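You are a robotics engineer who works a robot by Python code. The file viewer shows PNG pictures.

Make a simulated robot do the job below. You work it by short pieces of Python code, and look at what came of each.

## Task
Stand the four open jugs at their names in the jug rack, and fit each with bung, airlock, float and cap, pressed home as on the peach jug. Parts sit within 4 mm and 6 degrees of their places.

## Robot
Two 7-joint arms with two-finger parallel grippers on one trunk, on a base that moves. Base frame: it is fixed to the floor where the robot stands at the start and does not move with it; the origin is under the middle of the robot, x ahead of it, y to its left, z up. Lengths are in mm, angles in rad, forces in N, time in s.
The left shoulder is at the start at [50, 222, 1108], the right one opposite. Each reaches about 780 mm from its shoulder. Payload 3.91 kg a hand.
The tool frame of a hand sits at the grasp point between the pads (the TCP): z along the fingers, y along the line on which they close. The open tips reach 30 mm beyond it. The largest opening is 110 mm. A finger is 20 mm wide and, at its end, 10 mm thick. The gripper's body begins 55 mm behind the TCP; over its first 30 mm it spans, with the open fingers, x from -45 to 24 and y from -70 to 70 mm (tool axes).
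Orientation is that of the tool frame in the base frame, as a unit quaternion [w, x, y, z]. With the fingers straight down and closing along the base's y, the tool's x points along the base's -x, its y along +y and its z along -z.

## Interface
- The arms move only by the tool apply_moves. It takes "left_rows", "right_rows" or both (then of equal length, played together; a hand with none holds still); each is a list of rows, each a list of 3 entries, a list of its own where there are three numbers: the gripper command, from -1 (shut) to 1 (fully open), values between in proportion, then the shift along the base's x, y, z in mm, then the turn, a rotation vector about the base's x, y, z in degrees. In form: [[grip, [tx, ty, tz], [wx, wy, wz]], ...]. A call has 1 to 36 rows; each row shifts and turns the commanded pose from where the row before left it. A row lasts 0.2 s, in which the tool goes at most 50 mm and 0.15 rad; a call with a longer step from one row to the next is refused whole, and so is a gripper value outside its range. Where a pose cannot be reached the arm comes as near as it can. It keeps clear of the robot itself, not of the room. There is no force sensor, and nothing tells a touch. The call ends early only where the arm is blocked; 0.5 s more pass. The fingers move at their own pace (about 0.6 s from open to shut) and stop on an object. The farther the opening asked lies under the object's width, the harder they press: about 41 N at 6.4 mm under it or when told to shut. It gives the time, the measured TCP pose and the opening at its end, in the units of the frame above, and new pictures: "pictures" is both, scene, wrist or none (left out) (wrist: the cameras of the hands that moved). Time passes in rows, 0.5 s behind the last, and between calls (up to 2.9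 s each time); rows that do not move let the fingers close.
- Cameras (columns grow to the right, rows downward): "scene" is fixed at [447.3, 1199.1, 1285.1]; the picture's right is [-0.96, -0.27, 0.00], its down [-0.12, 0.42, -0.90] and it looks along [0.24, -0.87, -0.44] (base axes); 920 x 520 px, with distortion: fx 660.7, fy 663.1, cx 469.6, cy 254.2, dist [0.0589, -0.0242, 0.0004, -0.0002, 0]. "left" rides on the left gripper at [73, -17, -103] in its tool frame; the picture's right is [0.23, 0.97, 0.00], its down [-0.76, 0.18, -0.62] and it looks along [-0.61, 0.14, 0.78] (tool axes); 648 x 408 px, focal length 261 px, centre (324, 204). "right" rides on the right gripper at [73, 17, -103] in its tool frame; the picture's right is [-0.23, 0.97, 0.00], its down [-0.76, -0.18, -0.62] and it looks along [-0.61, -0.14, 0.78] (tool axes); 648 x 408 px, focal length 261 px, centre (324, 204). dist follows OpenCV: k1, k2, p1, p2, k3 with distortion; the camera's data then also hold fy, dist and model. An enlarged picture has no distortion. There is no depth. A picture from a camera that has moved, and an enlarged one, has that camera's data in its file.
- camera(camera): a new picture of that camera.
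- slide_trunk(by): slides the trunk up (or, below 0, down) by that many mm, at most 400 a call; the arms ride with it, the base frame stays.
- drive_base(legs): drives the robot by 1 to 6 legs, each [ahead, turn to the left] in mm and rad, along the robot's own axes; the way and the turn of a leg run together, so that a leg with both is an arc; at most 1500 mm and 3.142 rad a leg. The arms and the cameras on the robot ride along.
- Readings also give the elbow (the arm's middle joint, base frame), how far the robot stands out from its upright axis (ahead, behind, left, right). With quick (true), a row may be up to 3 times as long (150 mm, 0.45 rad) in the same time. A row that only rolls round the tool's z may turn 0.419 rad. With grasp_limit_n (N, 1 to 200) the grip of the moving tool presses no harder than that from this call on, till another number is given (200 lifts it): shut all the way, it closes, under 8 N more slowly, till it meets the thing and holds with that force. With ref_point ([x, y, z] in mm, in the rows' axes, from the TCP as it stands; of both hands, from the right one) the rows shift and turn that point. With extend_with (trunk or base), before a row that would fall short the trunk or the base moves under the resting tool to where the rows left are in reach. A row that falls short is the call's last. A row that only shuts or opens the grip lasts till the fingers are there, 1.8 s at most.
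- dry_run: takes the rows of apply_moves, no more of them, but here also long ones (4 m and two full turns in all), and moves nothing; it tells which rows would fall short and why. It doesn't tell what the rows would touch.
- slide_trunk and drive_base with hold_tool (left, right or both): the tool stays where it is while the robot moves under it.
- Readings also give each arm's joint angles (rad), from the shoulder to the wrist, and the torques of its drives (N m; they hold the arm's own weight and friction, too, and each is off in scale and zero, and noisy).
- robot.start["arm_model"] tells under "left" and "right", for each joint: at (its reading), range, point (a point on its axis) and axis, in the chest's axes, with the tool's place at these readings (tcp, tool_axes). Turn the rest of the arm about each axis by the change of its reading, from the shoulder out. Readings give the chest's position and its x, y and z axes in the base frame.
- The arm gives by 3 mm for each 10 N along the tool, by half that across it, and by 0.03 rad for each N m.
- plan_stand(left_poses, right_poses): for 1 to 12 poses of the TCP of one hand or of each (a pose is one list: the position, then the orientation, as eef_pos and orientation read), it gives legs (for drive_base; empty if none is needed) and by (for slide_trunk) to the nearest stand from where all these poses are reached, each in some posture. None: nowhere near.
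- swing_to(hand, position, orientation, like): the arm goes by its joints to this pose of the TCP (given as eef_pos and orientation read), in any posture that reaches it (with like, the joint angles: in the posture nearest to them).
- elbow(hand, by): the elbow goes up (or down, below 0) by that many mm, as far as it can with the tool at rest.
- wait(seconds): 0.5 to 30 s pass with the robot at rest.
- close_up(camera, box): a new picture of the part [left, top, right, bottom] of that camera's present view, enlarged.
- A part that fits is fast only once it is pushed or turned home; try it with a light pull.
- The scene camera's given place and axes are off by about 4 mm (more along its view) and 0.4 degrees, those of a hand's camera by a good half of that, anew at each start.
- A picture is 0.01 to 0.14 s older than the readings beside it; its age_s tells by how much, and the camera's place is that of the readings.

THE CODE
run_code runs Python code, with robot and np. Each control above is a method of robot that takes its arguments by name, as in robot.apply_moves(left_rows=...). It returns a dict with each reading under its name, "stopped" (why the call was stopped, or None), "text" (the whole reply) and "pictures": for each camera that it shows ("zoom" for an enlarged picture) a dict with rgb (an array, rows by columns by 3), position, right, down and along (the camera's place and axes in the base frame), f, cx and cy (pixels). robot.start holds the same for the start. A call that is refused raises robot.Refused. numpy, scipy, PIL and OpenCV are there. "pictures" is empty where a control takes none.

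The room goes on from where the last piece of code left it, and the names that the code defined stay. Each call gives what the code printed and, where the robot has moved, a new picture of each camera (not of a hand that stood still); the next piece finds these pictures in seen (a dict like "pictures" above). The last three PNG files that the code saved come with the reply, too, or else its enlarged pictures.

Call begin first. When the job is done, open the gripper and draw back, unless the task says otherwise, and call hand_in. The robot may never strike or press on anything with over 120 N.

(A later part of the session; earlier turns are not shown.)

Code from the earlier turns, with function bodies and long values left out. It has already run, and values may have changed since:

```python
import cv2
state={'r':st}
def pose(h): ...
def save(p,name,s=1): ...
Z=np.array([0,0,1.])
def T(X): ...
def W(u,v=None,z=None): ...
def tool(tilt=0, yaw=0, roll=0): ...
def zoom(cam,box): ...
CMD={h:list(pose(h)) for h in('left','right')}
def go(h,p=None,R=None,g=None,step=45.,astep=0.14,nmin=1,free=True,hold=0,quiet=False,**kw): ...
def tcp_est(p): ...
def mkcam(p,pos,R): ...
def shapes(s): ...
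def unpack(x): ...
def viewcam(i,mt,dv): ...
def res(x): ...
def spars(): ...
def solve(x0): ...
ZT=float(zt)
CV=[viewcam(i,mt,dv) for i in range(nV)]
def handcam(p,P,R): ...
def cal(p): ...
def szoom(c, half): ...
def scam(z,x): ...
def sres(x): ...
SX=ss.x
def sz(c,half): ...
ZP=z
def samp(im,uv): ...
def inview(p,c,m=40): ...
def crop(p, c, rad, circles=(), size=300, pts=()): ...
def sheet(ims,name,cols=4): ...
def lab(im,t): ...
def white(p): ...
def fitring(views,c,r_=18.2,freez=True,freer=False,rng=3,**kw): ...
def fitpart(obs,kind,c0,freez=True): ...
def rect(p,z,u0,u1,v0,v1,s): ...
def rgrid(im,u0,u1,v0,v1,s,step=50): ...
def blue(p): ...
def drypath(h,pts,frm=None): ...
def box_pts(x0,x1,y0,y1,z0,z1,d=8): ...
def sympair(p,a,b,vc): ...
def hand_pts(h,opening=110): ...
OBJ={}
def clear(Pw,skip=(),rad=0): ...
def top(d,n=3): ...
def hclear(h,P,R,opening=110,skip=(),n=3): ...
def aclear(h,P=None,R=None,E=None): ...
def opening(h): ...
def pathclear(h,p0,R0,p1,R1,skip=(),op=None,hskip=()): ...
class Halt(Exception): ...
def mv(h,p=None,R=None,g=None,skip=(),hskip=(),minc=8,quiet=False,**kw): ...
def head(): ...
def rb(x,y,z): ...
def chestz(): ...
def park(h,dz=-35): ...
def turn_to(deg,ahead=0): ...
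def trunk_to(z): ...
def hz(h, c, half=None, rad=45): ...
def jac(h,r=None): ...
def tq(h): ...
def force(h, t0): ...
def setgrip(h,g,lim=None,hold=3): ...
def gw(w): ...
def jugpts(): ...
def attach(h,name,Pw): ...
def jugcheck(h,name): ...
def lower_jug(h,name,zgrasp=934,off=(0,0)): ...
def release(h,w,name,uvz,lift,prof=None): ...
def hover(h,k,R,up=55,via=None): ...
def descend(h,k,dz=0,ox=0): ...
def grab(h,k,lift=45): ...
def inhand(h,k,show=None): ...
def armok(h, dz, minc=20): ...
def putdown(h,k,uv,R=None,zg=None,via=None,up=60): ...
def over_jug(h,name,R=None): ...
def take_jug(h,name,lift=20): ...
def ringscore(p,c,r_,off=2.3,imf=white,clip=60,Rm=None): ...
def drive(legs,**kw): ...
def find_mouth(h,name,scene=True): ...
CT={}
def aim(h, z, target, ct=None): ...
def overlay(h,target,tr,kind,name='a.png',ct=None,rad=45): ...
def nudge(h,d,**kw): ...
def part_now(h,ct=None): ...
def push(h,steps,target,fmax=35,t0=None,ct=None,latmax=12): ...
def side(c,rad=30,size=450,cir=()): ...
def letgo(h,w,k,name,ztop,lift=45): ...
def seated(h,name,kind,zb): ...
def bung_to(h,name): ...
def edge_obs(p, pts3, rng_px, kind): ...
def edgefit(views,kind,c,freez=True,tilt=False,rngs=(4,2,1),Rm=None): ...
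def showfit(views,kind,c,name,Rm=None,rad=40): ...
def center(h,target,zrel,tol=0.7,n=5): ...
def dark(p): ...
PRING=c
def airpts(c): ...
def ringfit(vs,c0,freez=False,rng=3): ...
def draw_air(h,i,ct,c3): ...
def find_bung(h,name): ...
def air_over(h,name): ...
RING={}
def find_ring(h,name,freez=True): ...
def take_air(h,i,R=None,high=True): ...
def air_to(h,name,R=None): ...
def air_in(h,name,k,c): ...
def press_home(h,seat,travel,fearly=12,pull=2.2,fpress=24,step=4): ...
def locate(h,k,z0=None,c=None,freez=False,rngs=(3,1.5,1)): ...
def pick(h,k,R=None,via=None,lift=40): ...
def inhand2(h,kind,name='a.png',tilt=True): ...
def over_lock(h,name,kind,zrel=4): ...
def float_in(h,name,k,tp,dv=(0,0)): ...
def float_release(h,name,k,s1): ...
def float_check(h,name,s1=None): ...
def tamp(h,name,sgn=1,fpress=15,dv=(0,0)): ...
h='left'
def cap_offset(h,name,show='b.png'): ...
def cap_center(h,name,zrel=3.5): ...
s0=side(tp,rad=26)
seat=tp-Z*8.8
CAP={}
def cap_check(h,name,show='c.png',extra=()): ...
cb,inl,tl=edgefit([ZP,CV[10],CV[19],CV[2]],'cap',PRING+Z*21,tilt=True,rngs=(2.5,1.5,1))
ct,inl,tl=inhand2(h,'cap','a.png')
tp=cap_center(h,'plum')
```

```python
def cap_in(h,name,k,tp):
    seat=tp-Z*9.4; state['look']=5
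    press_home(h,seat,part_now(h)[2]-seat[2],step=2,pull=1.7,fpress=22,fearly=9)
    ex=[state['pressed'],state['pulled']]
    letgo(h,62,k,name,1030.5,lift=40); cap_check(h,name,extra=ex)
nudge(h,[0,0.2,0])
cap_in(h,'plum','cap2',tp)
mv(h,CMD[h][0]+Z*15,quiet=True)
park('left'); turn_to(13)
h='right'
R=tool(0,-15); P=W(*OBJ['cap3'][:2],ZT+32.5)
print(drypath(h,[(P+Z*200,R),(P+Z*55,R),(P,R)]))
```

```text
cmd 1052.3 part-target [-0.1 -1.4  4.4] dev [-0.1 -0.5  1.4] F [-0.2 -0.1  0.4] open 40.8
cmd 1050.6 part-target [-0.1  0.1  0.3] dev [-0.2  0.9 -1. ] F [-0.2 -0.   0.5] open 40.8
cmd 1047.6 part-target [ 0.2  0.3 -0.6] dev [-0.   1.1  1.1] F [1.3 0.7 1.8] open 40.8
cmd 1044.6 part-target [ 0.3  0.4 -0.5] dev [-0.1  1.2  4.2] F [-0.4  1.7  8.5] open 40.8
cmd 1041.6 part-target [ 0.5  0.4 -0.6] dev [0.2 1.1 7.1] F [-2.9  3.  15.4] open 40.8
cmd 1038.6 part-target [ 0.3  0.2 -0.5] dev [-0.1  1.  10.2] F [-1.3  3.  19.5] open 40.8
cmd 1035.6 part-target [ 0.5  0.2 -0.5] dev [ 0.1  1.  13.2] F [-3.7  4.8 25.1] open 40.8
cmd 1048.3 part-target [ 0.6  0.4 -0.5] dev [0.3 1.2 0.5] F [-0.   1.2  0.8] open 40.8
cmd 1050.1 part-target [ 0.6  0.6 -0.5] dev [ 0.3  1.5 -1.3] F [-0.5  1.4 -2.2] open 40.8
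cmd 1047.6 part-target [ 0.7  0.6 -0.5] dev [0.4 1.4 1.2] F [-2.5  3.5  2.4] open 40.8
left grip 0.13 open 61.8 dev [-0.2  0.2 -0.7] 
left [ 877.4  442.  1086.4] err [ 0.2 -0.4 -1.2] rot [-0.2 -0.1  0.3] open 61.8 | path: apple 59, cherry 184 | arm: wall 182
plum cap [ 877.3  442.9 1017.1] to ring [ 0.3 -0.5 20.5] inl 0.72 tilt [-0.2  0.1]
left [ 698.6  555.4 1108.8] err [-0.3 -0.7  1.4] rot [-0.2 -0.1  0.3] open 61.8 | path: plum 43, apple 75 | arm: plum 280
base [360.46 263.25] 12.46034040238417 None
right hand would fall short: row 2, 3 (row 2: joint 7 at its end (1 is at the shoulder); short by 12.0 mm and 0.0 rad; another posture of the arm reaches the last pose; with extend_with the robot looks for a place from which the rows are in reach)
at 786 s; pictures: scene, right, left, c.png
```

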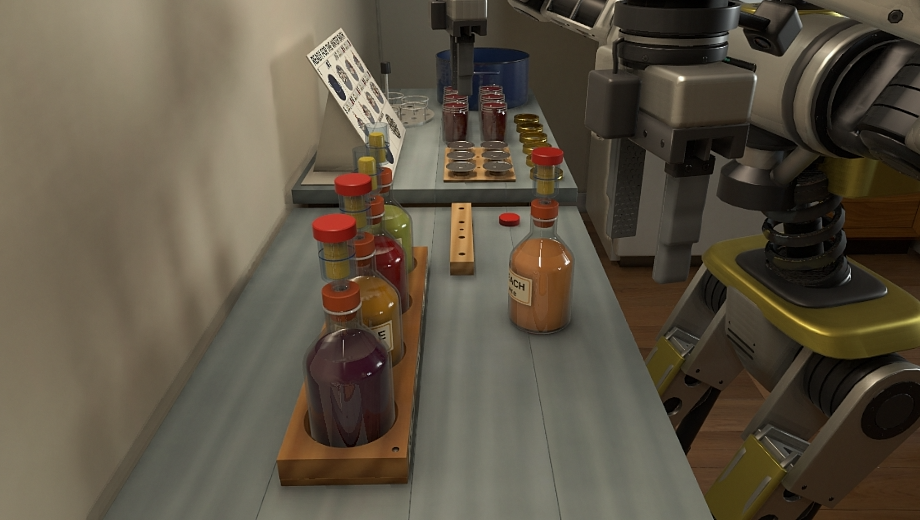

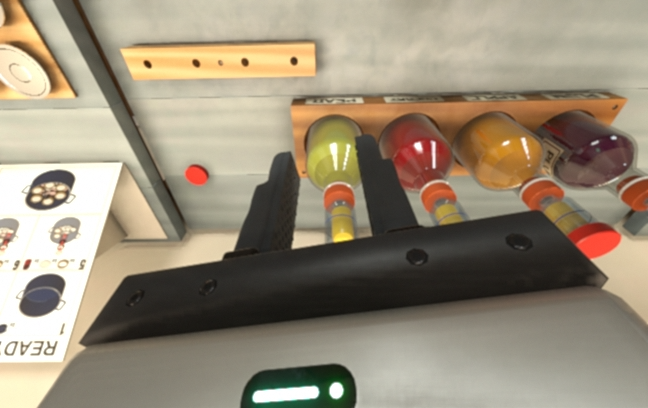

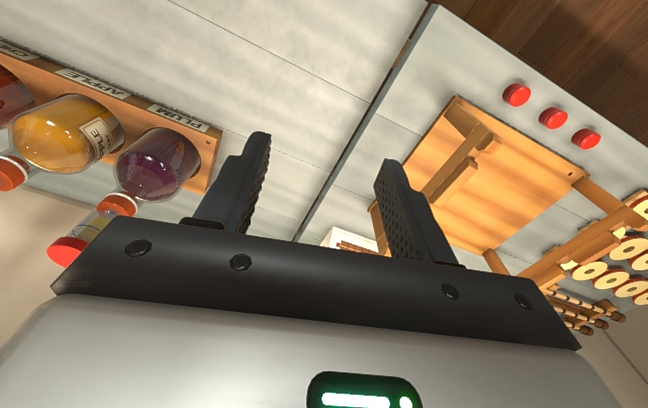

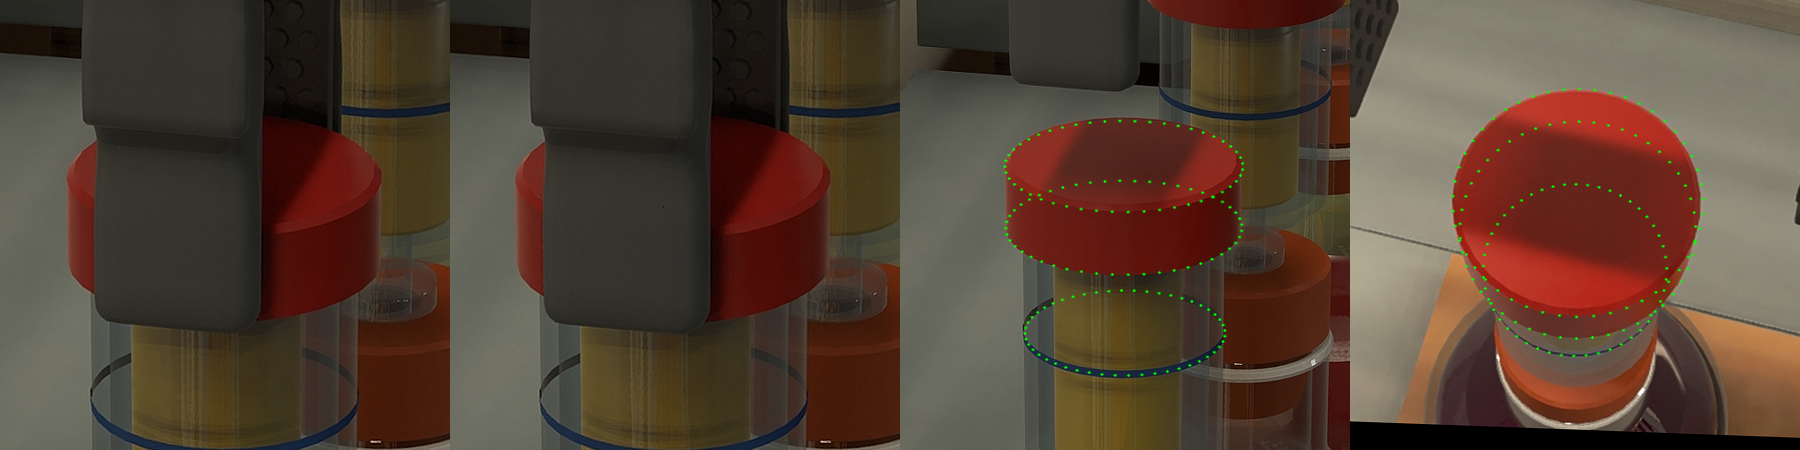

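```python
mv(h,W(680,-150,1050),tool(0,-15),quiet=True)
pick(h,'cap4',tool(0,-15),via=950)
mv(h,[*CMD[h][0][:2],1000],quiet=True)
mv(h,W(760,-50,1100),tool(),quiet=True)
mv(h,np.array([*RING['cherry'][:2],1100]),tool(),hold=2)
ct,inl,tl=inhand2(h,'cap','c.png'); CT[h]=(CT[h]+ct)/2
def cap_center(h,name,zrel=3.5):
    c,z,sv=find_ring(h,name,freez=False); top_=c+Z*30
    mv(h,aim(h,z,top_+Z*(zrel+5)),hskip=(name,),skip=(name,),free=False,step=10,hold=2)
    for i in range(6):
        o=cap_offset(h,name); o[2]-=zrel
        if np.hypot(*o[:2])<0.45 and abs(o[2])<1.3: break
        if i==5: break
        nudge(h,-o*[.7,.7,.8 if abs(o[2])>1.3 else 0],hold=2,step=6)
    return top_
tp=cap_center(h,'cherry')
```

```text
right [ 665.1 -188.8  951.4] err [-1.  -0.6  1.4] rot [-0.1 -0.1 -0. ] open 64.2 | path: rtable 127, stand 144 | arm: peach 164
right [ 663.5 -188.2  847.9] err [-2.6  0.1 -0.3] rot [-0.3 -0.1 -0. ] open 64.2 | path: rtable 49, table 58 | arm: peach 166
cap4 seen [ 666.4 -188.3  760.7] moved [ 0.3 -0.1  0. ] rms 0.9
 again [-0.8  0.1  0. ] 0.89 off [ 1.6  0.2 -0.3] [ 1.4 -0.6 -0.6]
right [ 667.9 -189.   792.8] err [ 0.9 -0.1  0.1] rot [-0.2 -0.  -0. ] open 64.2 | path: rtable 41, stand 50 | arm: rtable 152
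 in tool [ 1.6  0.6 32. ] 0.85
right grip -1 open 41.5 dev [ 1.  -0.1  0.1] 
right [ 668.2 -188.4  832.2] err [ 1.2  0.5 -0.5] rot [-0.2 -0.1 -0. ] open 41.5 | path: rtable 49, stand 53 | arm: peach 164
right [ 883.   193.  1100.1] err [1.7 0.3 0.1] rot [ 0.1 -0.1 -0.2] open 41.3 | path: held-cherry 41, cherry 44 | arm: peach 151
 held: in tool [ 1.5 -0.2 32. ] was [ 1.6 -0.1 32. ] inl 0.67 tilt [-0.1  0.5  0. ]
cherry ring [881.5 192.8 996.6] to bung [-0.4 -0.5 71.8] 8.3
right [ 881.   191.4 1066.2] err [-0.8 -0.8 -0.1] rot [ 0.1  0.  -0.1] open 41.3 | path: pear 72, apple 76 | arm: peach 144
   inl 0.58 ring 10.0 lateral -0.99   inl 0.61 ring 6.4 lateral -0.64  cap-ring [-0.93 -0.46  7.69]
   inl 0.56 ring 10.0 lateral 0.14   inl 0.61 ring 6.5 lateral 0.38  cap-ring [0.09 0.37 4.39]
at 802 s; pictures: scene, right, a.png, c.png, b.png
```

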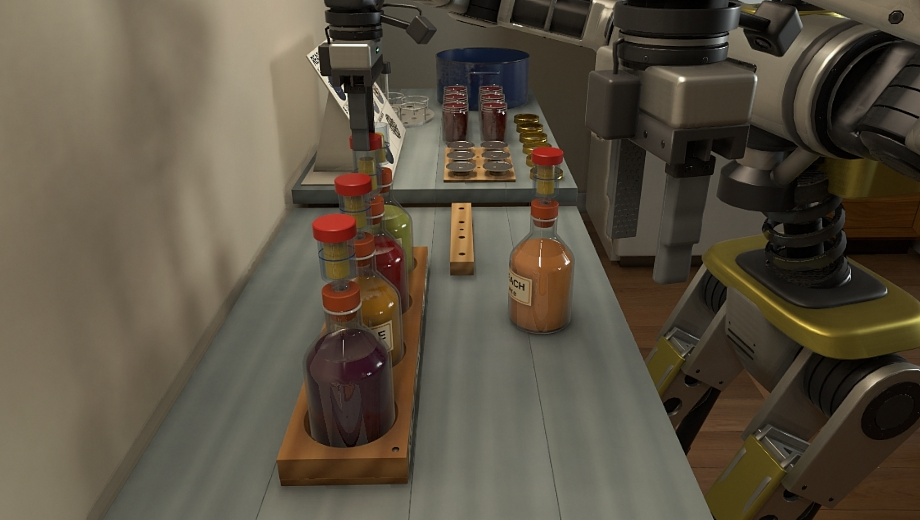

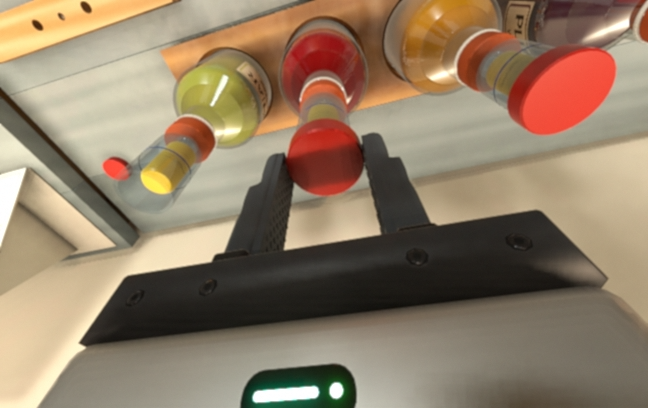

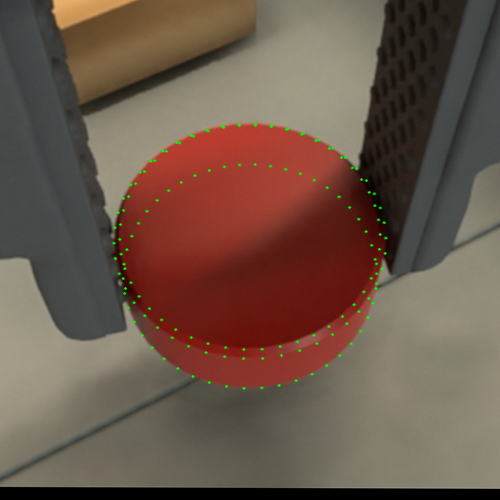

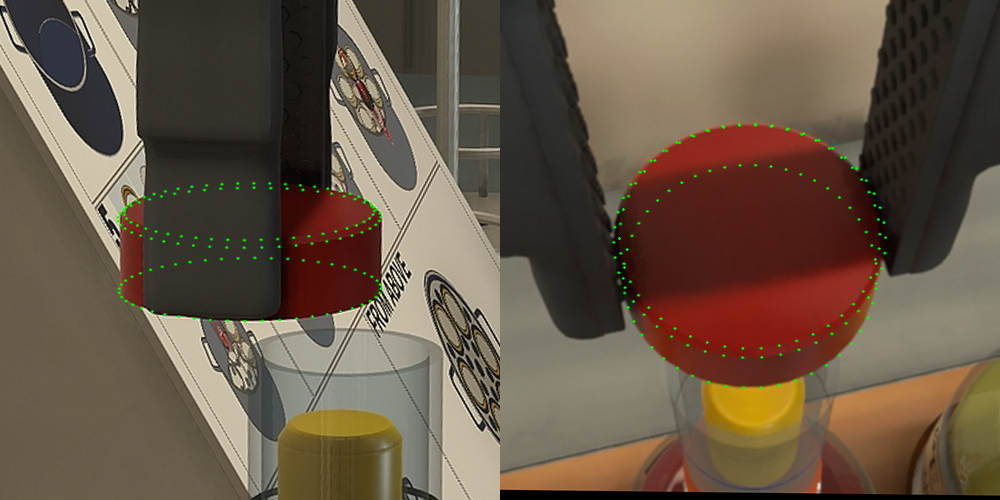

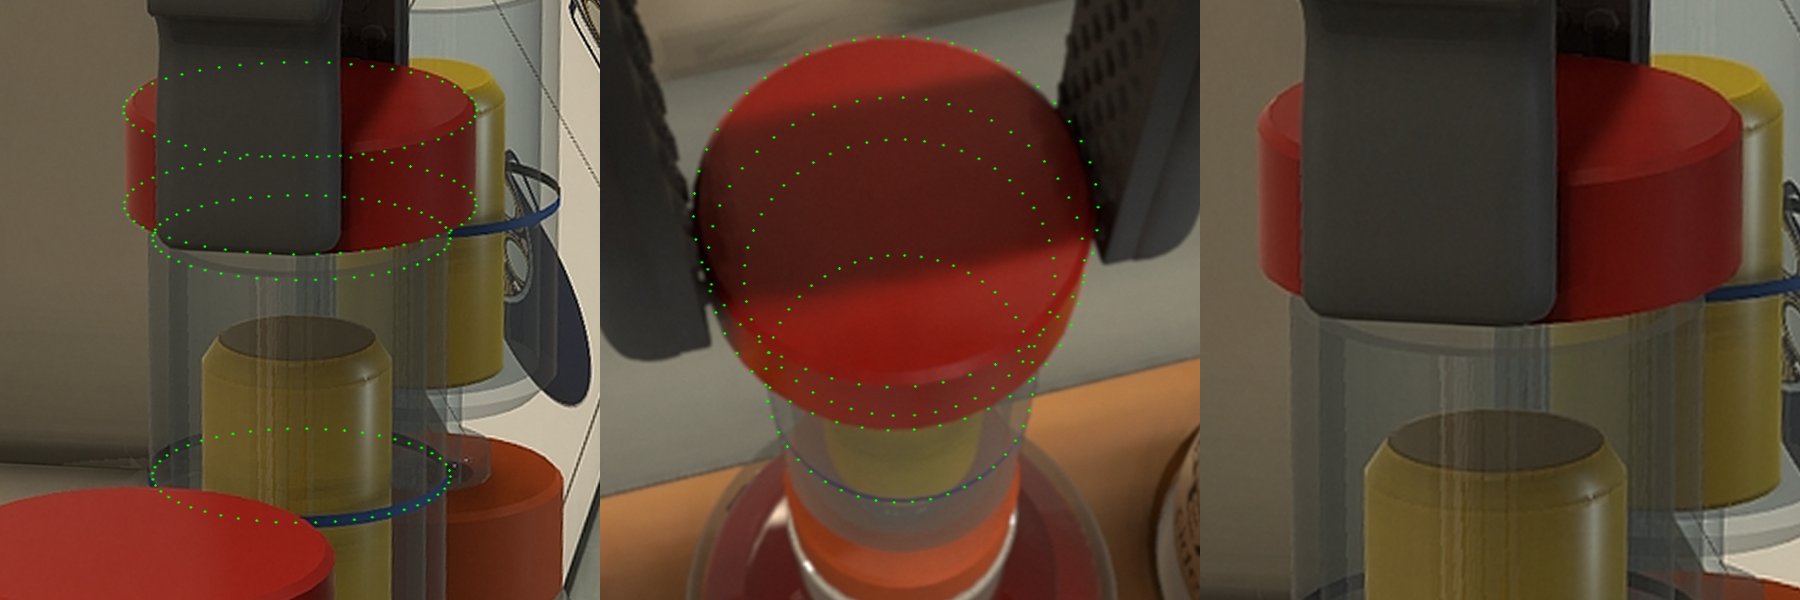

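```python
nudge(h,[0.2,-0.2,0])
cap_in(h,'cherry','cap4',tp)
mv(h,CMD[h][0]+Z*15,quiet=True)
mv(h,W(830,-100,1100),tool(0,-15),quiet=True)
trunk_to(1075)
for yw in (-20,-30,-40):
    R=tool(0,yw); P=W(*OBJ['cap3'][:2],ZT+32.5)
    print(yw,drypath(h,[(P+Z*180,R),(P+Z*55,R),(P,R)])[:150],'|',hclear(h,P,R,64,('cap3','table')))
```

```text
cmd 1053.1 part-target [-0.2  0.2  2.1] dev [ 0.2  0.8 -1.8] F [0.3 0.3 1. ] open 41.3
cmd 1051.1 part-target [0.1 0.8 1.3] dev [ 0.5  1.4 -0.6] F [0.1 0.5 0.7] open 41.3
cmd 1048.1 part-target [ 0.5 -0.4  0.1] dev [0.8 0.2 1.2] F [ 0.5 -1.5  2.5] open 41.3
cmd 1045.1 part-target [ 0.4 -0.3  0.1] dev [0.6 0.3 4.2] F [-0.3 -2.7  7.8] open 41.3
cmd 1042.1 part-target [ 0.4 -0.3  0.1] dev [0.5 0.4 7.2] F [-0.7 -3.7 13.5] open 41.3
cmd 1039.1 part-target [ 0.3 -0.2 -0. ] dev [ 0.4  0.4 10.1] F [ 0.1 -1.8 18.9] open 41.3
cmd 1036.1 part-target [ 0.5 -0.1 -0.2] dev [ 0.5  0.4 12.9] F [ 0.2 -2.7 24.3] open 41.3
cmd 1048.7 part-target [ 0.4 -0.1 -0.2] dev [0.6 0.3 0.3] F [ 1.5  0.6 -0.4] open 41.2
cmd 1049.9 part-target [ 0.1 -0.  -0.1] dev [ 0.3  0.5 -0.8] F [ 2.6  1.3 -4.4] open 41.2
cmd 1048.0 part-target [ 0.5 -0.1 -0.2] dev [0.7 0.4 1. ] F [ 1.1 -0.9 -0.1] open 41.2
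right grip 0.13 open 62.3 dev [-0.4  0.2 -1.3] 
right [ 883.4  192.2 1087.9] err [ 0.8 -0.1 -0.1] rot [-0.   0.2 -0.1] open 62.3 | path: pear 58, apple 62 | arm: peach 145
cherry cap [ 881.8  192.7 1017. ] to ring [ 0.3 -0.2 20.4] inl 0.81 tilt [-0.2 -0. ]
chest 1073.5 None
-20 every row is in reach | rtable 31, poster 66, wall 97
-30 every row is in reach | rtable 33, poster 66, wall 95
-40 every row is in reach | rtable 36, poster 68, wall 89
at 817 s; pictures: scene, right, left, c.png
```

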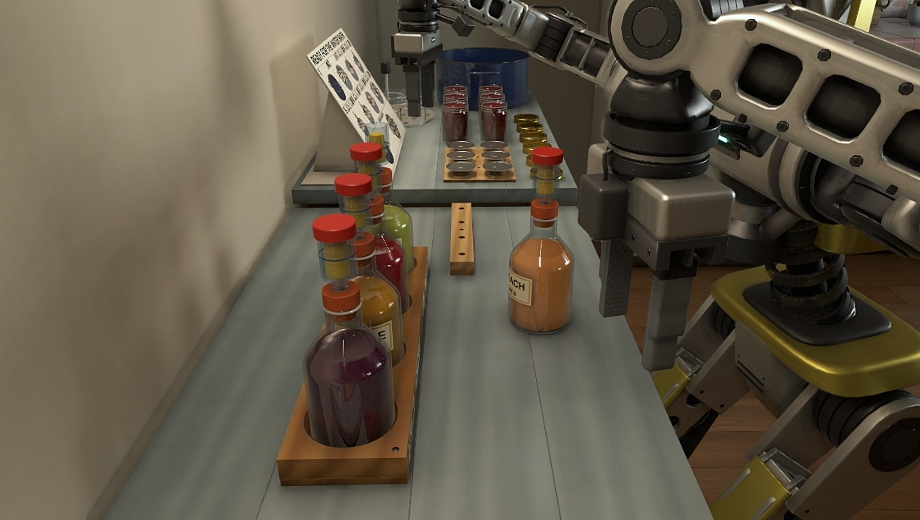

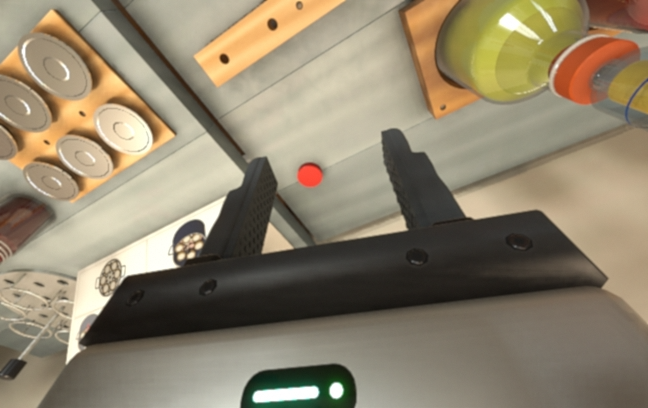

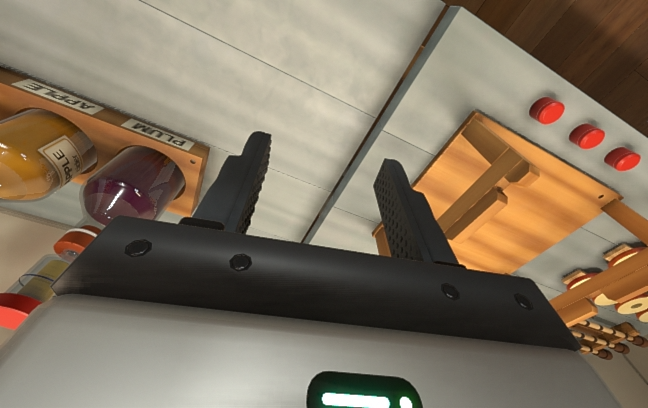

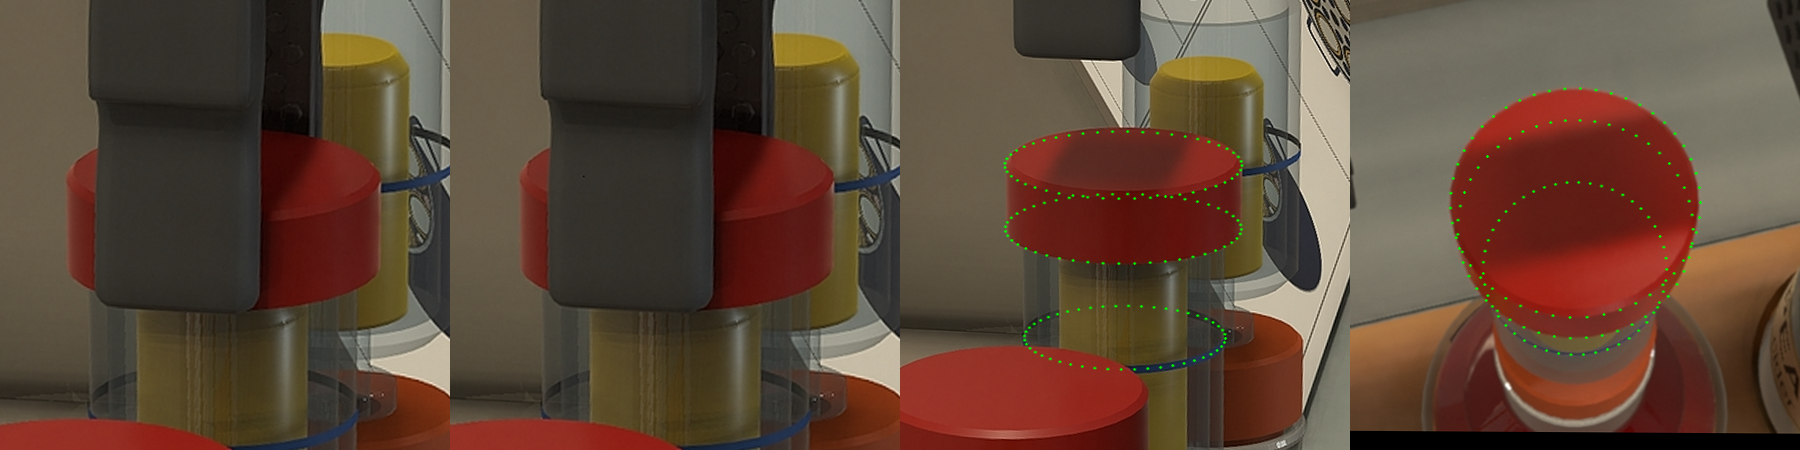

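```python
pick(h,'cap3',tool(0,-30),via=950)
mv(h,W(900,-150,930),tool(0,-20),quiet=True)
mv(h,W(850,-100,1020),tool(0,-10),quiet=True)
trunk_to(1142)
mv(h,W(850,-60,1100),tool(),quiet=True)
mv(h,np.array([*RING['pear'][:2],1100]),tool(),hold=2)
ct,inl,tl=inhand2(h,'cap','c.png'); CT[h]=(CT[h]+ct)/2
tp=cap_center(h,'pear')
```

```text
right [ 962.6 -198.7  950.3] err [0.2 0.2 0.3] rot [-0.   0.5 -0.1] open 64.1 | path: poster 66, wall 95 | arm: poster 95
right [ 962.6 -199.7  847.5] err [ 0.2 -0.8 -0.7] rot [-0.1  0.3 -0.1] open 64.1 | path: rtable 41, table 58 | arm: poster 81
cap3 seen [ 961.7 -199.1  760.7] moved [-0.8 -0.2  0. ] rms 0.9
 again [ 1.  -0.1  0. ] 0.89 off [0.1 0.9 0.4] [ 0.4  0.5 -0.2]
right [ 963.9 -200.   793.1] err [ 0.8 -1.3 -0. ] rot [-0.1  0.2 -0.1] open 64.1 | path: rtable 33, poster 66 | arm: poster 80
 in tool [ 1.   0.7 32.7] 0.94
 in tool [-0.1 -0.4 33.1] 0.86
right grip -1 open 41.7 dev [ 1.  -1.3  0.4] 
right [ 964.3 -199.3  832.6] err [ 1.6 -1.5 -0.5] rot [-0.3  0.3 -0.1] open 41.7 | path: rtable 44, held-rtable 59 | arm: poster 82
chest 1141.4 None
right [ 881.2   70.2 1099.9] err [-1.7 -1.6 -0.1] rot [0.1 0.1 0.2] open 41.7 | path: held-pear 40, pear 44 | arm: peach 163
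 held: in tool [ 0.5 -0.2 31.8] was [-0.1 -0.1 33.1] inl 0.65 tilt [0.4 0.4 0. ]
pear ring [883.4  70.3 996.6] to bung [ 0.1 -1.4 71.9] 8.0
right [ 885.5   69.5 1067.2] err [ 0.7 -1.8 -0.3] rot [-0.  -0.   0.2] open 41.7 | path: cherry 71, held-cherry 81 | arm: peach 162
   inl 0.76 ring 8.1 lateral 0.50   inl 0.74 ring 7.1 lateral 0.01  cap-ring [ 0.52 -0.1   8.27]
   inl 0.76 ring 8.3 lateral 0.77   inl 0.74 ring 7.0 lateral -0.09  cap-ring [ 0.82 -0.29  5.5 ]
   inl 0.78 ring 8.1 lateral 0.25   inl 0.68 ring 7.1 lateral -0.37  cap-ring [ 0.32 -0.46  4.42]
   inl 0.75 ring 8.2 lateral 0.54   inl 0.72 ring 6.6 lateral 0.66  cap-ring [0.46 0.57 4.03]
   inl 0.76 ring 8.2 lateral 0.27   inl 0.68 ring 6.8 lateral 0.56  cap-ring [0.2  0.53 4.03]
   inl 0.79 ring 8.1 lateral -0.77   inl 0.69 ring 6.4 lateral -0.52  cap-ring [-0.73 -0.37  4.31]
at 837 s; pictures: scene, right, left, a.png, c.png, b.png
```

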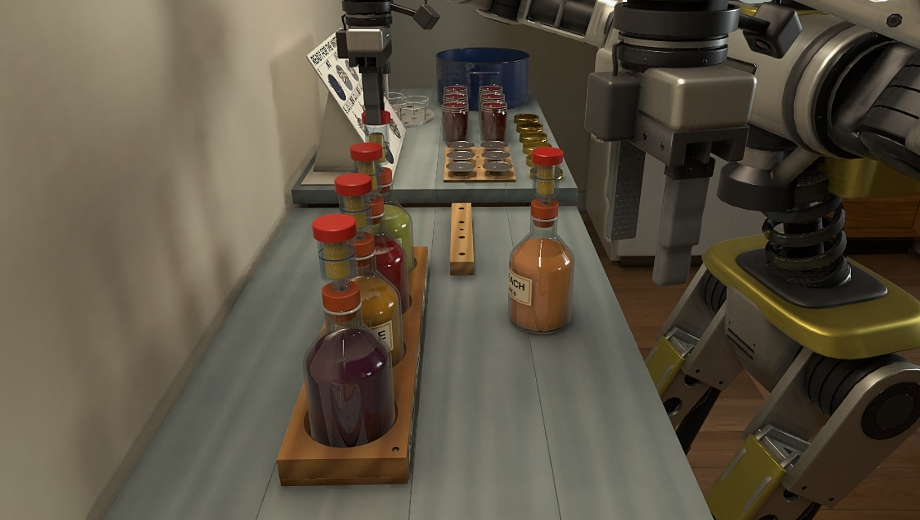

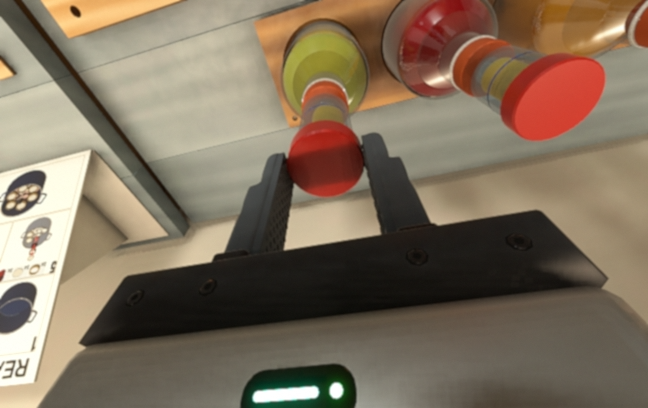

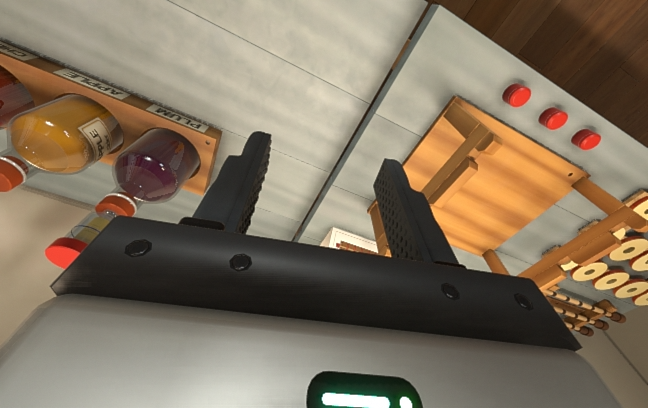

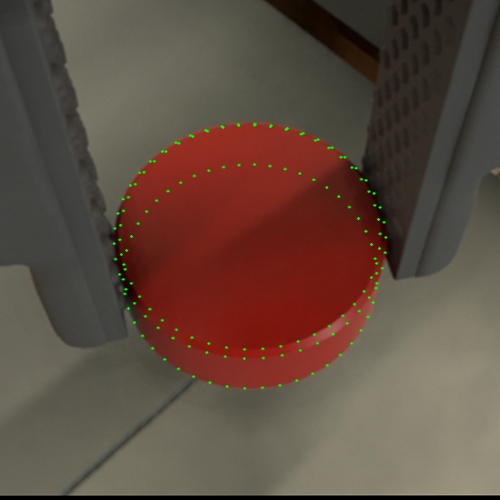

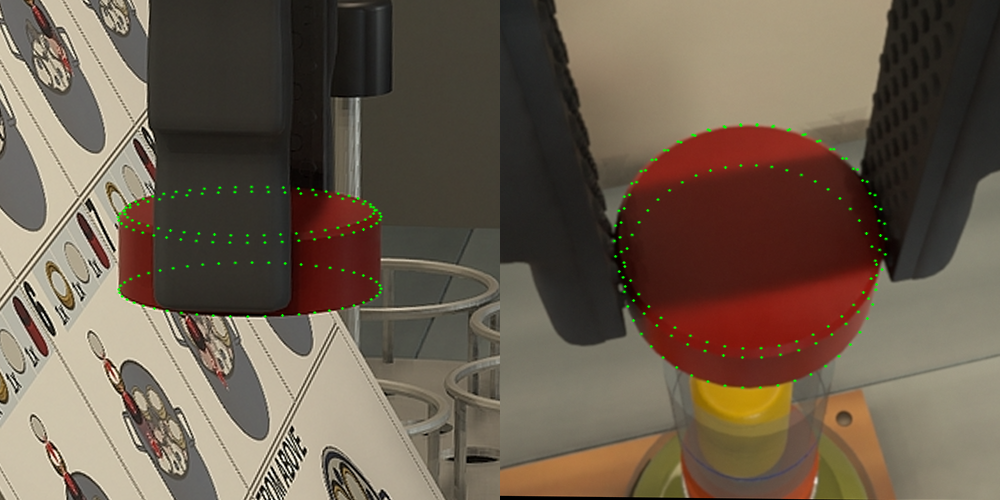

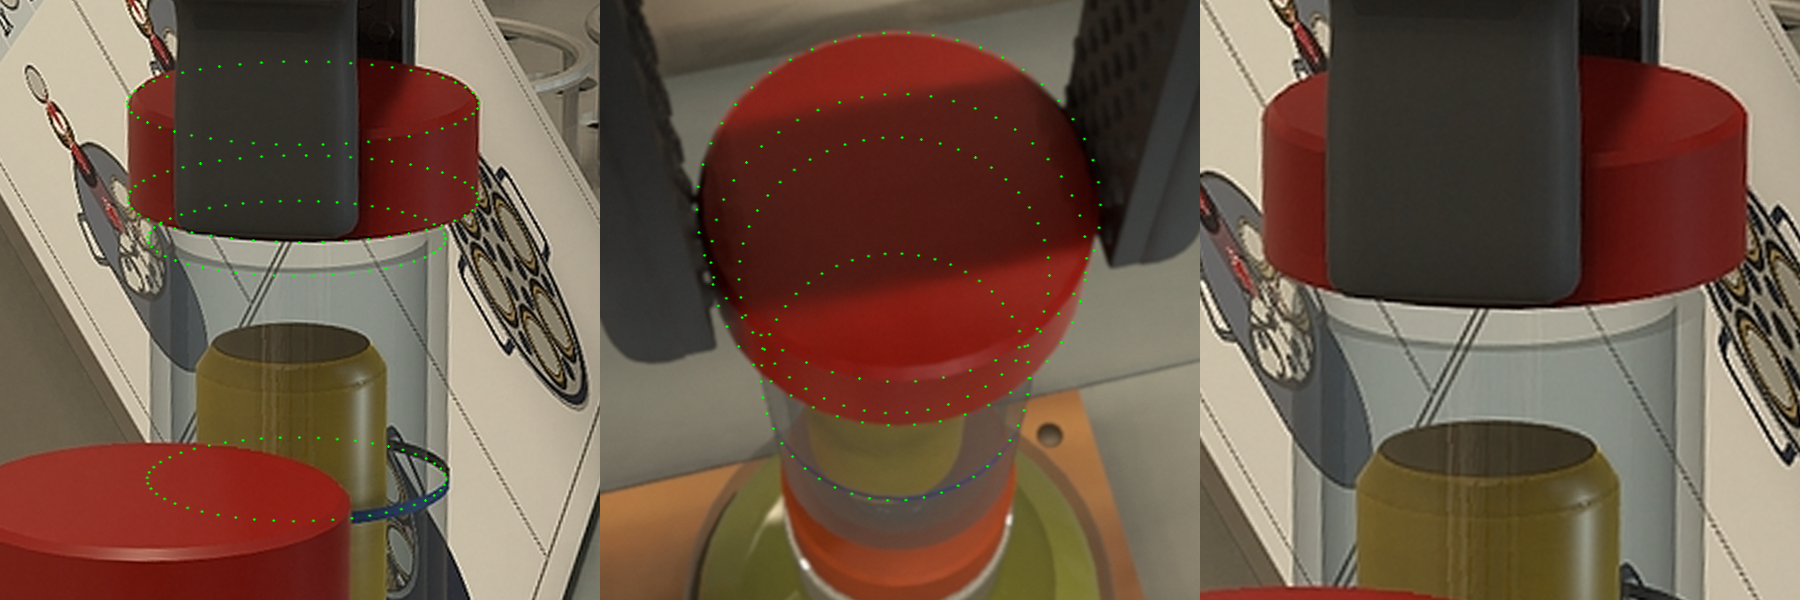

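```python
nudge(h,[0.3,0.15,0])
cap_in(h,'pear','cap3',tp)
```

```text
cmd 1051.5 part-target [0.7 0.6 1.7] dev [ 0.9 -0.2 -0.2] F [-0.5 -0.4  0.8] open 41.7
cmd 1049.8 part-target [1.2 1.2 0.7] dev [1.4 0.4 0.5] F [0.5 1.2 1. ] open 41.7
cmd 1046.8 part-target [-0.2 -0.  -0.3] dev [-0.1 -0.7  2.5] F [ 0.3 -0.1  3.6] open 41.7
cmd 1043.8 part-target [-0.  -0.1 -0.4] dev [ 0.1 -0.7  5.4] F [-0.5 -1.6  8.4] open 41.7
cmd 1040.8 part-target [-0.  -0.1 -0.4] dev [-0.1 -0.6  8.4] F [ 1.6 -1.3 13.2] open 41.7
cmd 1037.8 part-target [ 0.1  0.2 -0.4] dev [-0.2 -0.5 11.4] F [ 2.2 -2.5 20.8] open 41.7
cmd 1034.8 part-target [ 0.1  0.2 -0.8] dev [-0.3 -0.5 14. ] F [ 1.9 -1.1 24.7] open 41.7
cmd 1046.9 part-target [-0.2  0.7 -1.8] dev [-0.2  0.   0.9] F [ 1.3 -0.7  2.6] open 41.7
cmd 1049.3 part-target [ 1.3  1.1 -0.3] dev [1.4 0.4 0. ] F [ 0.3 -0.4 -2.8] open 41.7
cmd 1046.2 part-target [ 1.1  0.9 -0.3] dev [1.3 0.1 3.1] F [ 0.5 -0.3  3.1] open 41.7
right grip 0.13 open 62.3 dev [ 2.  -0.3  0.9] 
right [ 884.9   70.7 1087.4] err [ 1.4 -0.5  1.2] rot [-0.  -0.  -0.2] open 62.3 | path: cherry 56, peach 178 | arm: peach 161
pear cap [ 884.    70.1 1016.7] to ring [ 0.5 -0.2 20.1] inl 0.81 tilt [-0.3  0.1]
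at 848 s; pictures: scene, right, c.png
```

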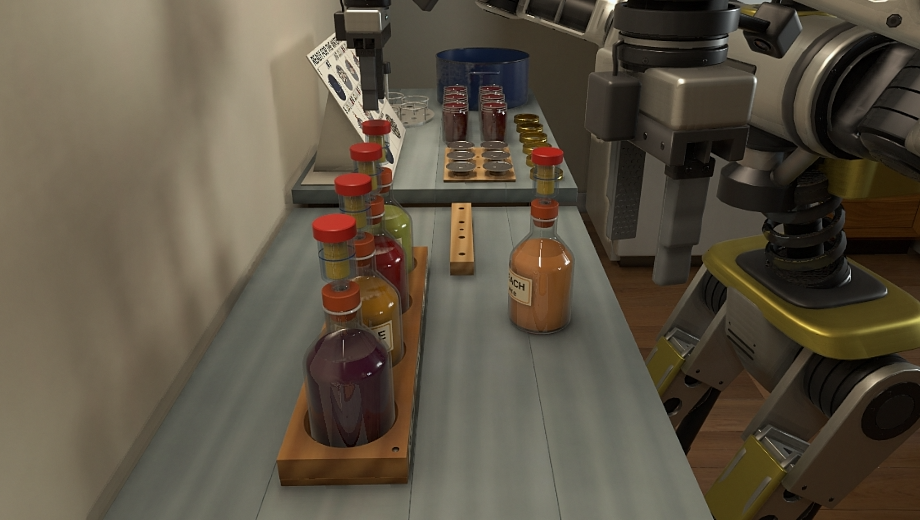

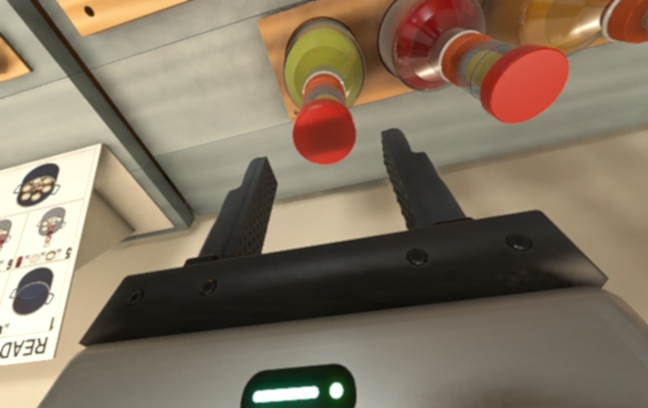

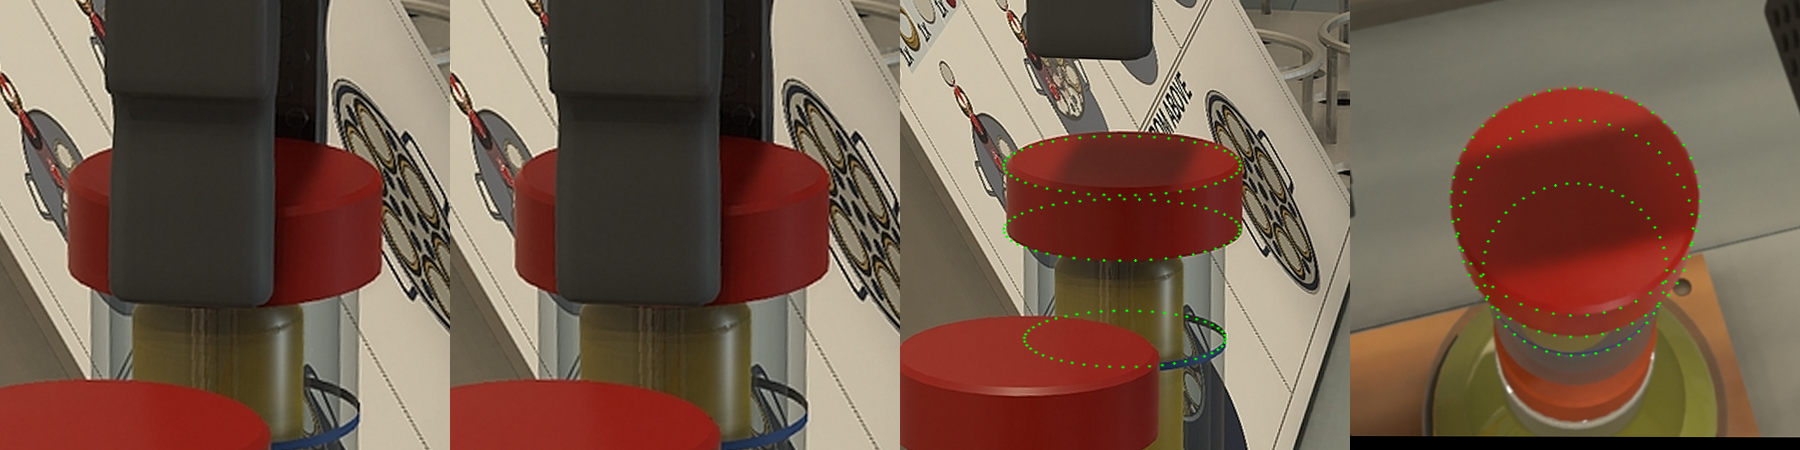

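```python
def cap_z(name):
    c0=CAP[name]; sv=sz(c0,45); z=None
    im=crop(sv,c0+Z*5,30,[],450)[0]; return im
def retest(h,name):
    c0=CAP[name]
    mv(h,c0+Z*72,g=gw(62),skip=(name,),hold=2,quiet=True)
    z=hz(h,c0+Z*6,rad=42); cb,inl,_=edgefit([z],'cap',c0,freez=False)
    mv(h,z['cmd'][0]+cb+Z*32.3-z['P'],skip=(name,),free=False,step=10,hold=2,quiet=True)
    for it in range(3):
        z=hz(h,cb+Z*6,rad=42); c4,inl,_=edgefit([z],'cap',cb,freez=False); ct=z['R'].inv().apply(c4-z['P']); print(' in tool',ct.round(1),round(inl,2))
        if (abs(ct[1])<0.6 and abs(ct[0])<1.6) or it==2: break
        go(h,CMD[h][0]+z['R'].apply([ct[0],ct[1],0])*0.7,free=False,quiet=True,hold=1)
    setgrip(h,-1,lim=35,hold=5); CT[h]=ct; t0=tq(h); ims=[cap_z(name)]
    push(h,[-2.5],c0,t0=t0); ims.append(cap_z(name))
    push(h,[5.5,4,4,4],c0,t0=t0,fmax=32); nudge(h,[0,0,0],hold=2); ims.append(cap_z(name))
    f=force(h,t0)[2]; d=pose(h)[0][2]-CMD[h][0][2]
    push(h,[-(d-1.2)/2]*2,c0,t0=t0,fmax=99)
    setgrip(h,gw(62),hold=3); mv(h,CMD[h][0]+Z*42,skip=(name,),step=15,hold=1,quiet=True); ims.append(cap_z(name))
    g=[cv2.cvtColor(i,cv2.COLOR_RGB2GRAY)[120:330,285:400].astype(np.float32) for i in ims]
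    return ims
i1=retest(h,'pear'); i2=retest(h,'cherry')
sheet(i1+i2,'a.png',4)
```

```text
in tool [ 0.3 -0.4 32.2] 0.61
right grip -1 open 41.4 dev [ 0.1  0.5 -0.2] 
cmd 1051.3 part-target [ 0.1  0.2 -0.2] dev [ 0.3  0.3 -2.6] F [-0.7  0.  -5.3] open 41.4
cmd 1045.8 part-target [-0.1  0.4 -0.3] dev [0.  0.5 2.8] F [-0.7 -0.4  4.4] open 41.4
cmd 1041.8 part-target [-0.1  0.5 -0.3] dev [-0.   0.6  6.8] F [-0.2 -1.3 13.7] open 41.4
cmd 1037.8 part-target [ 0.   0.6 -0.3] dev [-0.1  0.8 10.8] F [-0.7 -2.3 20.5] open 41.4
cmd 1033.8 part-target [ 0.5  0.5 -0.2] dev [ 0.1  0.6 14.9] F [-1.  -2.5 25.1] open 41.7
cmd 1040.5 part-target [ 0.7  0.2 -0.4] dev [0.5 0.4 8. ] F [-0.9 -2.  12.3] open 41.3
cmd 1047.3 part-target [-0.1  1.6 -1.4] dev [0.1 1.8 0.2] F [-0.5  0.1  4.3] open 41.3
right grip 0.13 open 62.3 dev [ 0.9  0.8 -1.5] 
 in tool [-1.5  0.7 32. ] 0.71
 in tool [-0.3  0.7 31.7] 0.61
 in tool [-0.3  0.6 31.6] 0.56
right grip -1 open 41.4 dev [-0.3  0.1 -0.4] 
cmd 1051.4 part-target [ 0.1 -0.5 -0.1] dev [-0.9 -1.1 -2.9] F [ 0.5 -0.8 -5. ] open 41.4
cmd 1045.9 part-target [-0.1 -0.1 -0.2] dev [-1.2 -0.6  2.5] F [-2.4 -1.6  5.1] open 41.4
cmd 1041.9 part-target [-0.3 -0.6 -0.6] dev [-1.4 -1.   6.1] F [-0.4 -1.2 10.6] open 41.4
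cmd 1037.9 part-target [-0.1 -0.4 -0.7] dev [-1.3 -1.1 10. ] F [-2.  -1.8 18.4] open 41.4
cmd 1033.9 part-target [-0.1 -0.3 -0.9] dev [-1.5 -1.  13.7] F [-0.4 -1.5 26.1] open 41.4
cmd 1040.1 part-target [-0.  -0.3 -1. ] dev [-1.3 -1.1  7.4] F [ 0.5 -1.3 12. ] open 41.2
cmd 1046.3 part-target [ 0.  -0.2 -1. ] dev [-1.1 -0.9  1.3] F [ 0.1 -1.7  1.1] open 41.2
right grip 0.13 open 62.3 dev [-0.2  1.  -0.5]
at 873 s; pictures: scene, right, a.png
```

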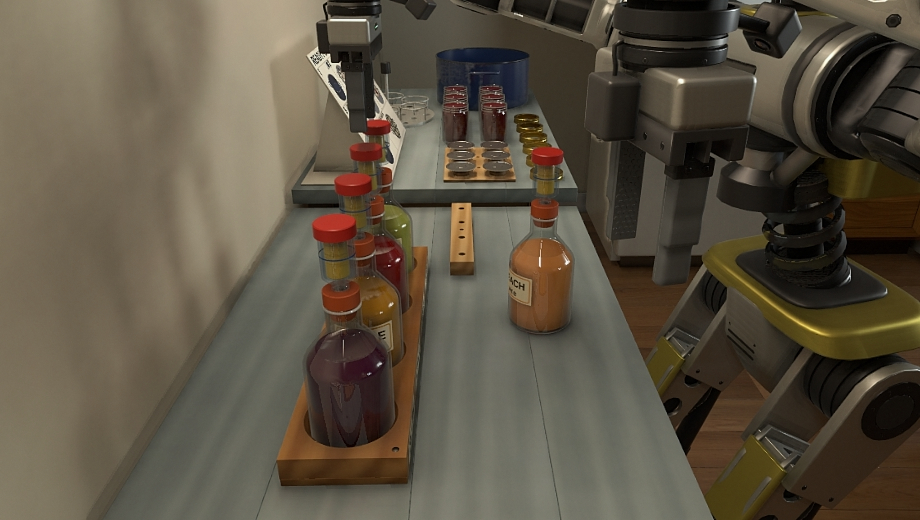

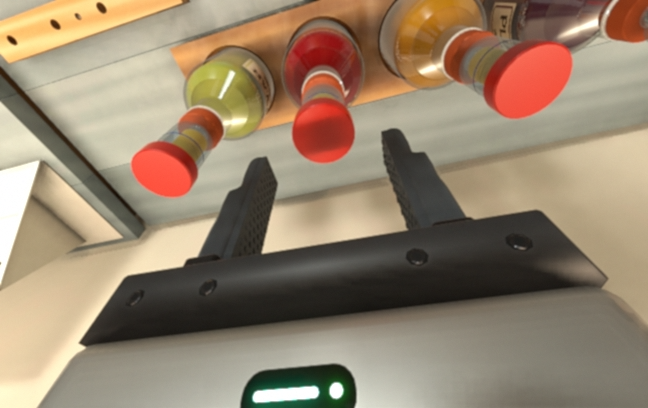

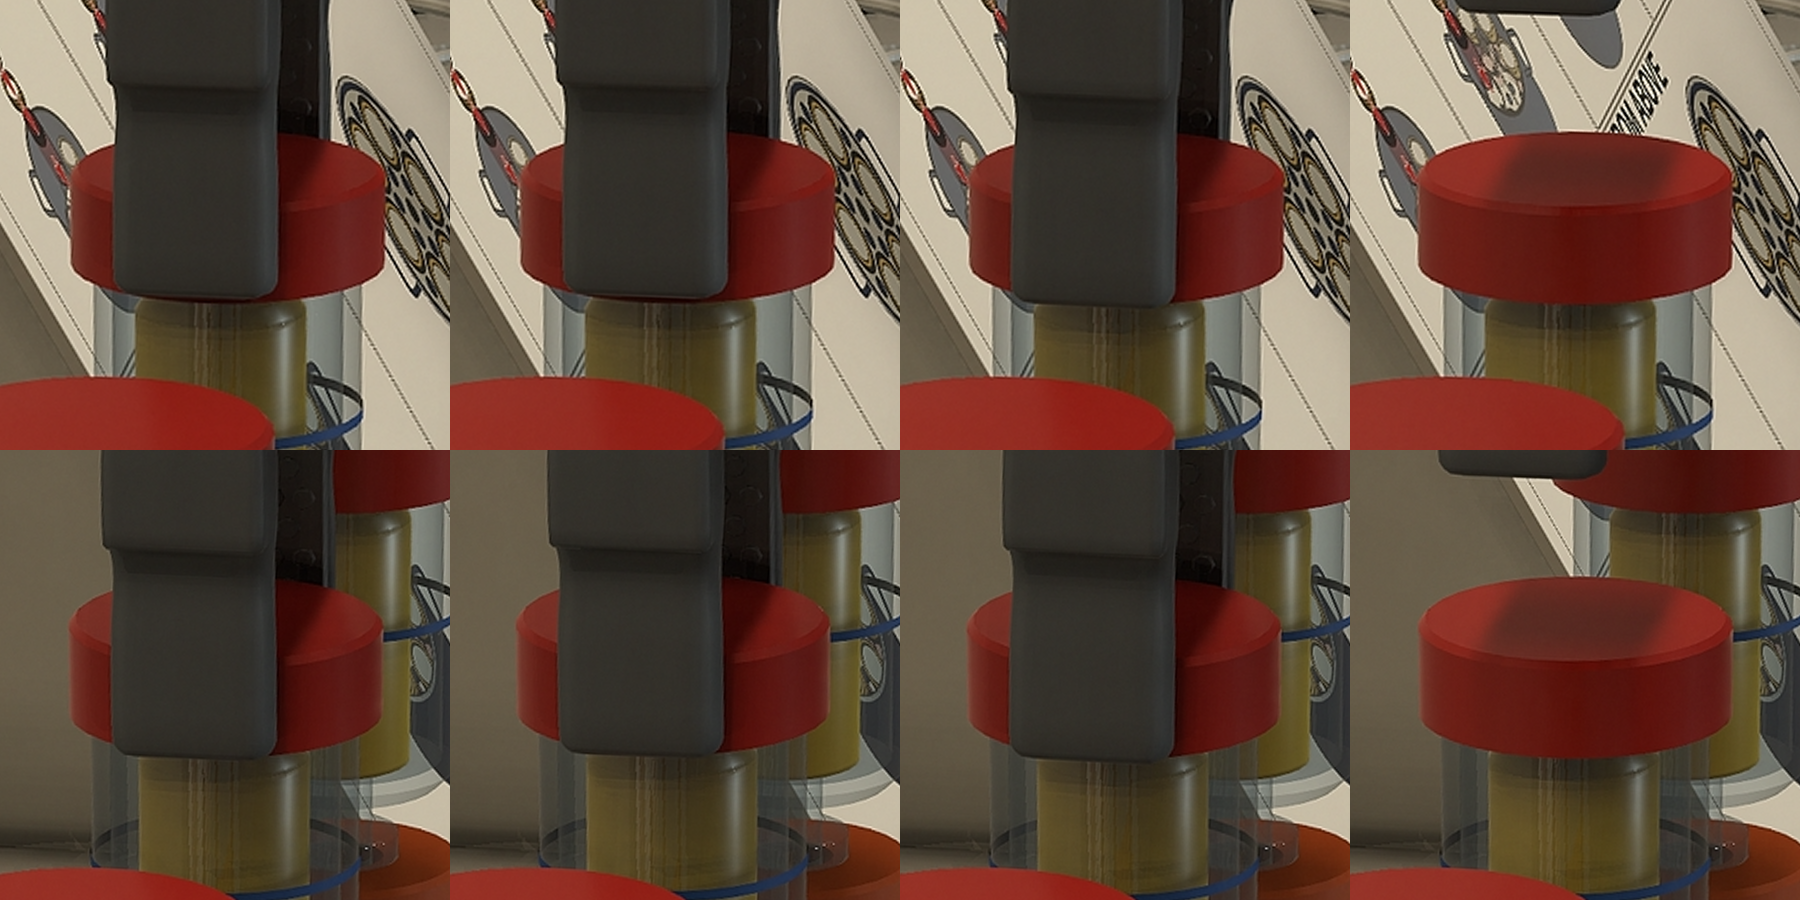

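```python
mv('right',CMD['right'][0]+Z*15)
park('right')
setgrip('right',1.0); setgrip('left',1.0)
r=robot.wait(seconds=1.0)
print(r['text'])
save(scam(zoom('scene',[230,100,600,500]),SX),'a.png')
```

```text
right [ 882.5  195.6 1103.4] err [ 0.1  2.6 -0.3] rot [ 0.3 -0.  -0. ] open 62.3 | path: cherry 30, pear 68 | arm: peach 148
right [ 754.3   53.8 1101.9] err [-0.7  0.3 -2.4] rot [-0.  -0.2  0.2] open 62.3 | path: cherry 43, pear 51 | arm: peach 165
right grip 1.0 open 110.0 dev [-0.3 -0.3 -1.8] 
left grip 1.0 open 109.7 dev [-0.1 -0.5  1.4] 
clock: 878.7
left_eef_pos: [436.8, 767.3, 1107.7]
left_orientation: [0.0, -0.25, 0.968, -0.001]
left_opening: 109.7
left_joint angles: [2.121, 1.223, -1.637, 2.063, -1.18, 1.871, -2.238]
left_joint torques: [8.15, -3.84, 4.37, -1.67, 0.0, -0.01, 0.01]
left_elbow: [177.2, 854.3, 1205.2]
right_eef_pos: [712.8, 252.9, 1101.9]
right_orientation: [0.001, -0.243, 0.97, 0.0]
right_opening: 110.0
right_joint angles: [1.936, 1.218, -1.438, 2.08, -1.215, 1.915, -2.204]
right_joint torques: [8.12, -3.68, 5.18, -1.33, 0.0, 0.02, -0.17]
right_elbow: [656.0, -7.9, 1188.4]
trunk travel left (down, up): [-382.0, 100.0]
robot x, y, heading: [277.0, 350.0, 0.488]
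stands out: [386.0, 293.0, 559.0, 559.0]
chest position: [278.1, 348.5, 1142.3]
chest axes: [[0.8803, 0.4744, 0.0], [-0.4744, 0.8803, 0.0], [0.0, 0.0, 1.0]]
at 879 s; pictures: scene, right, left, a.png
```

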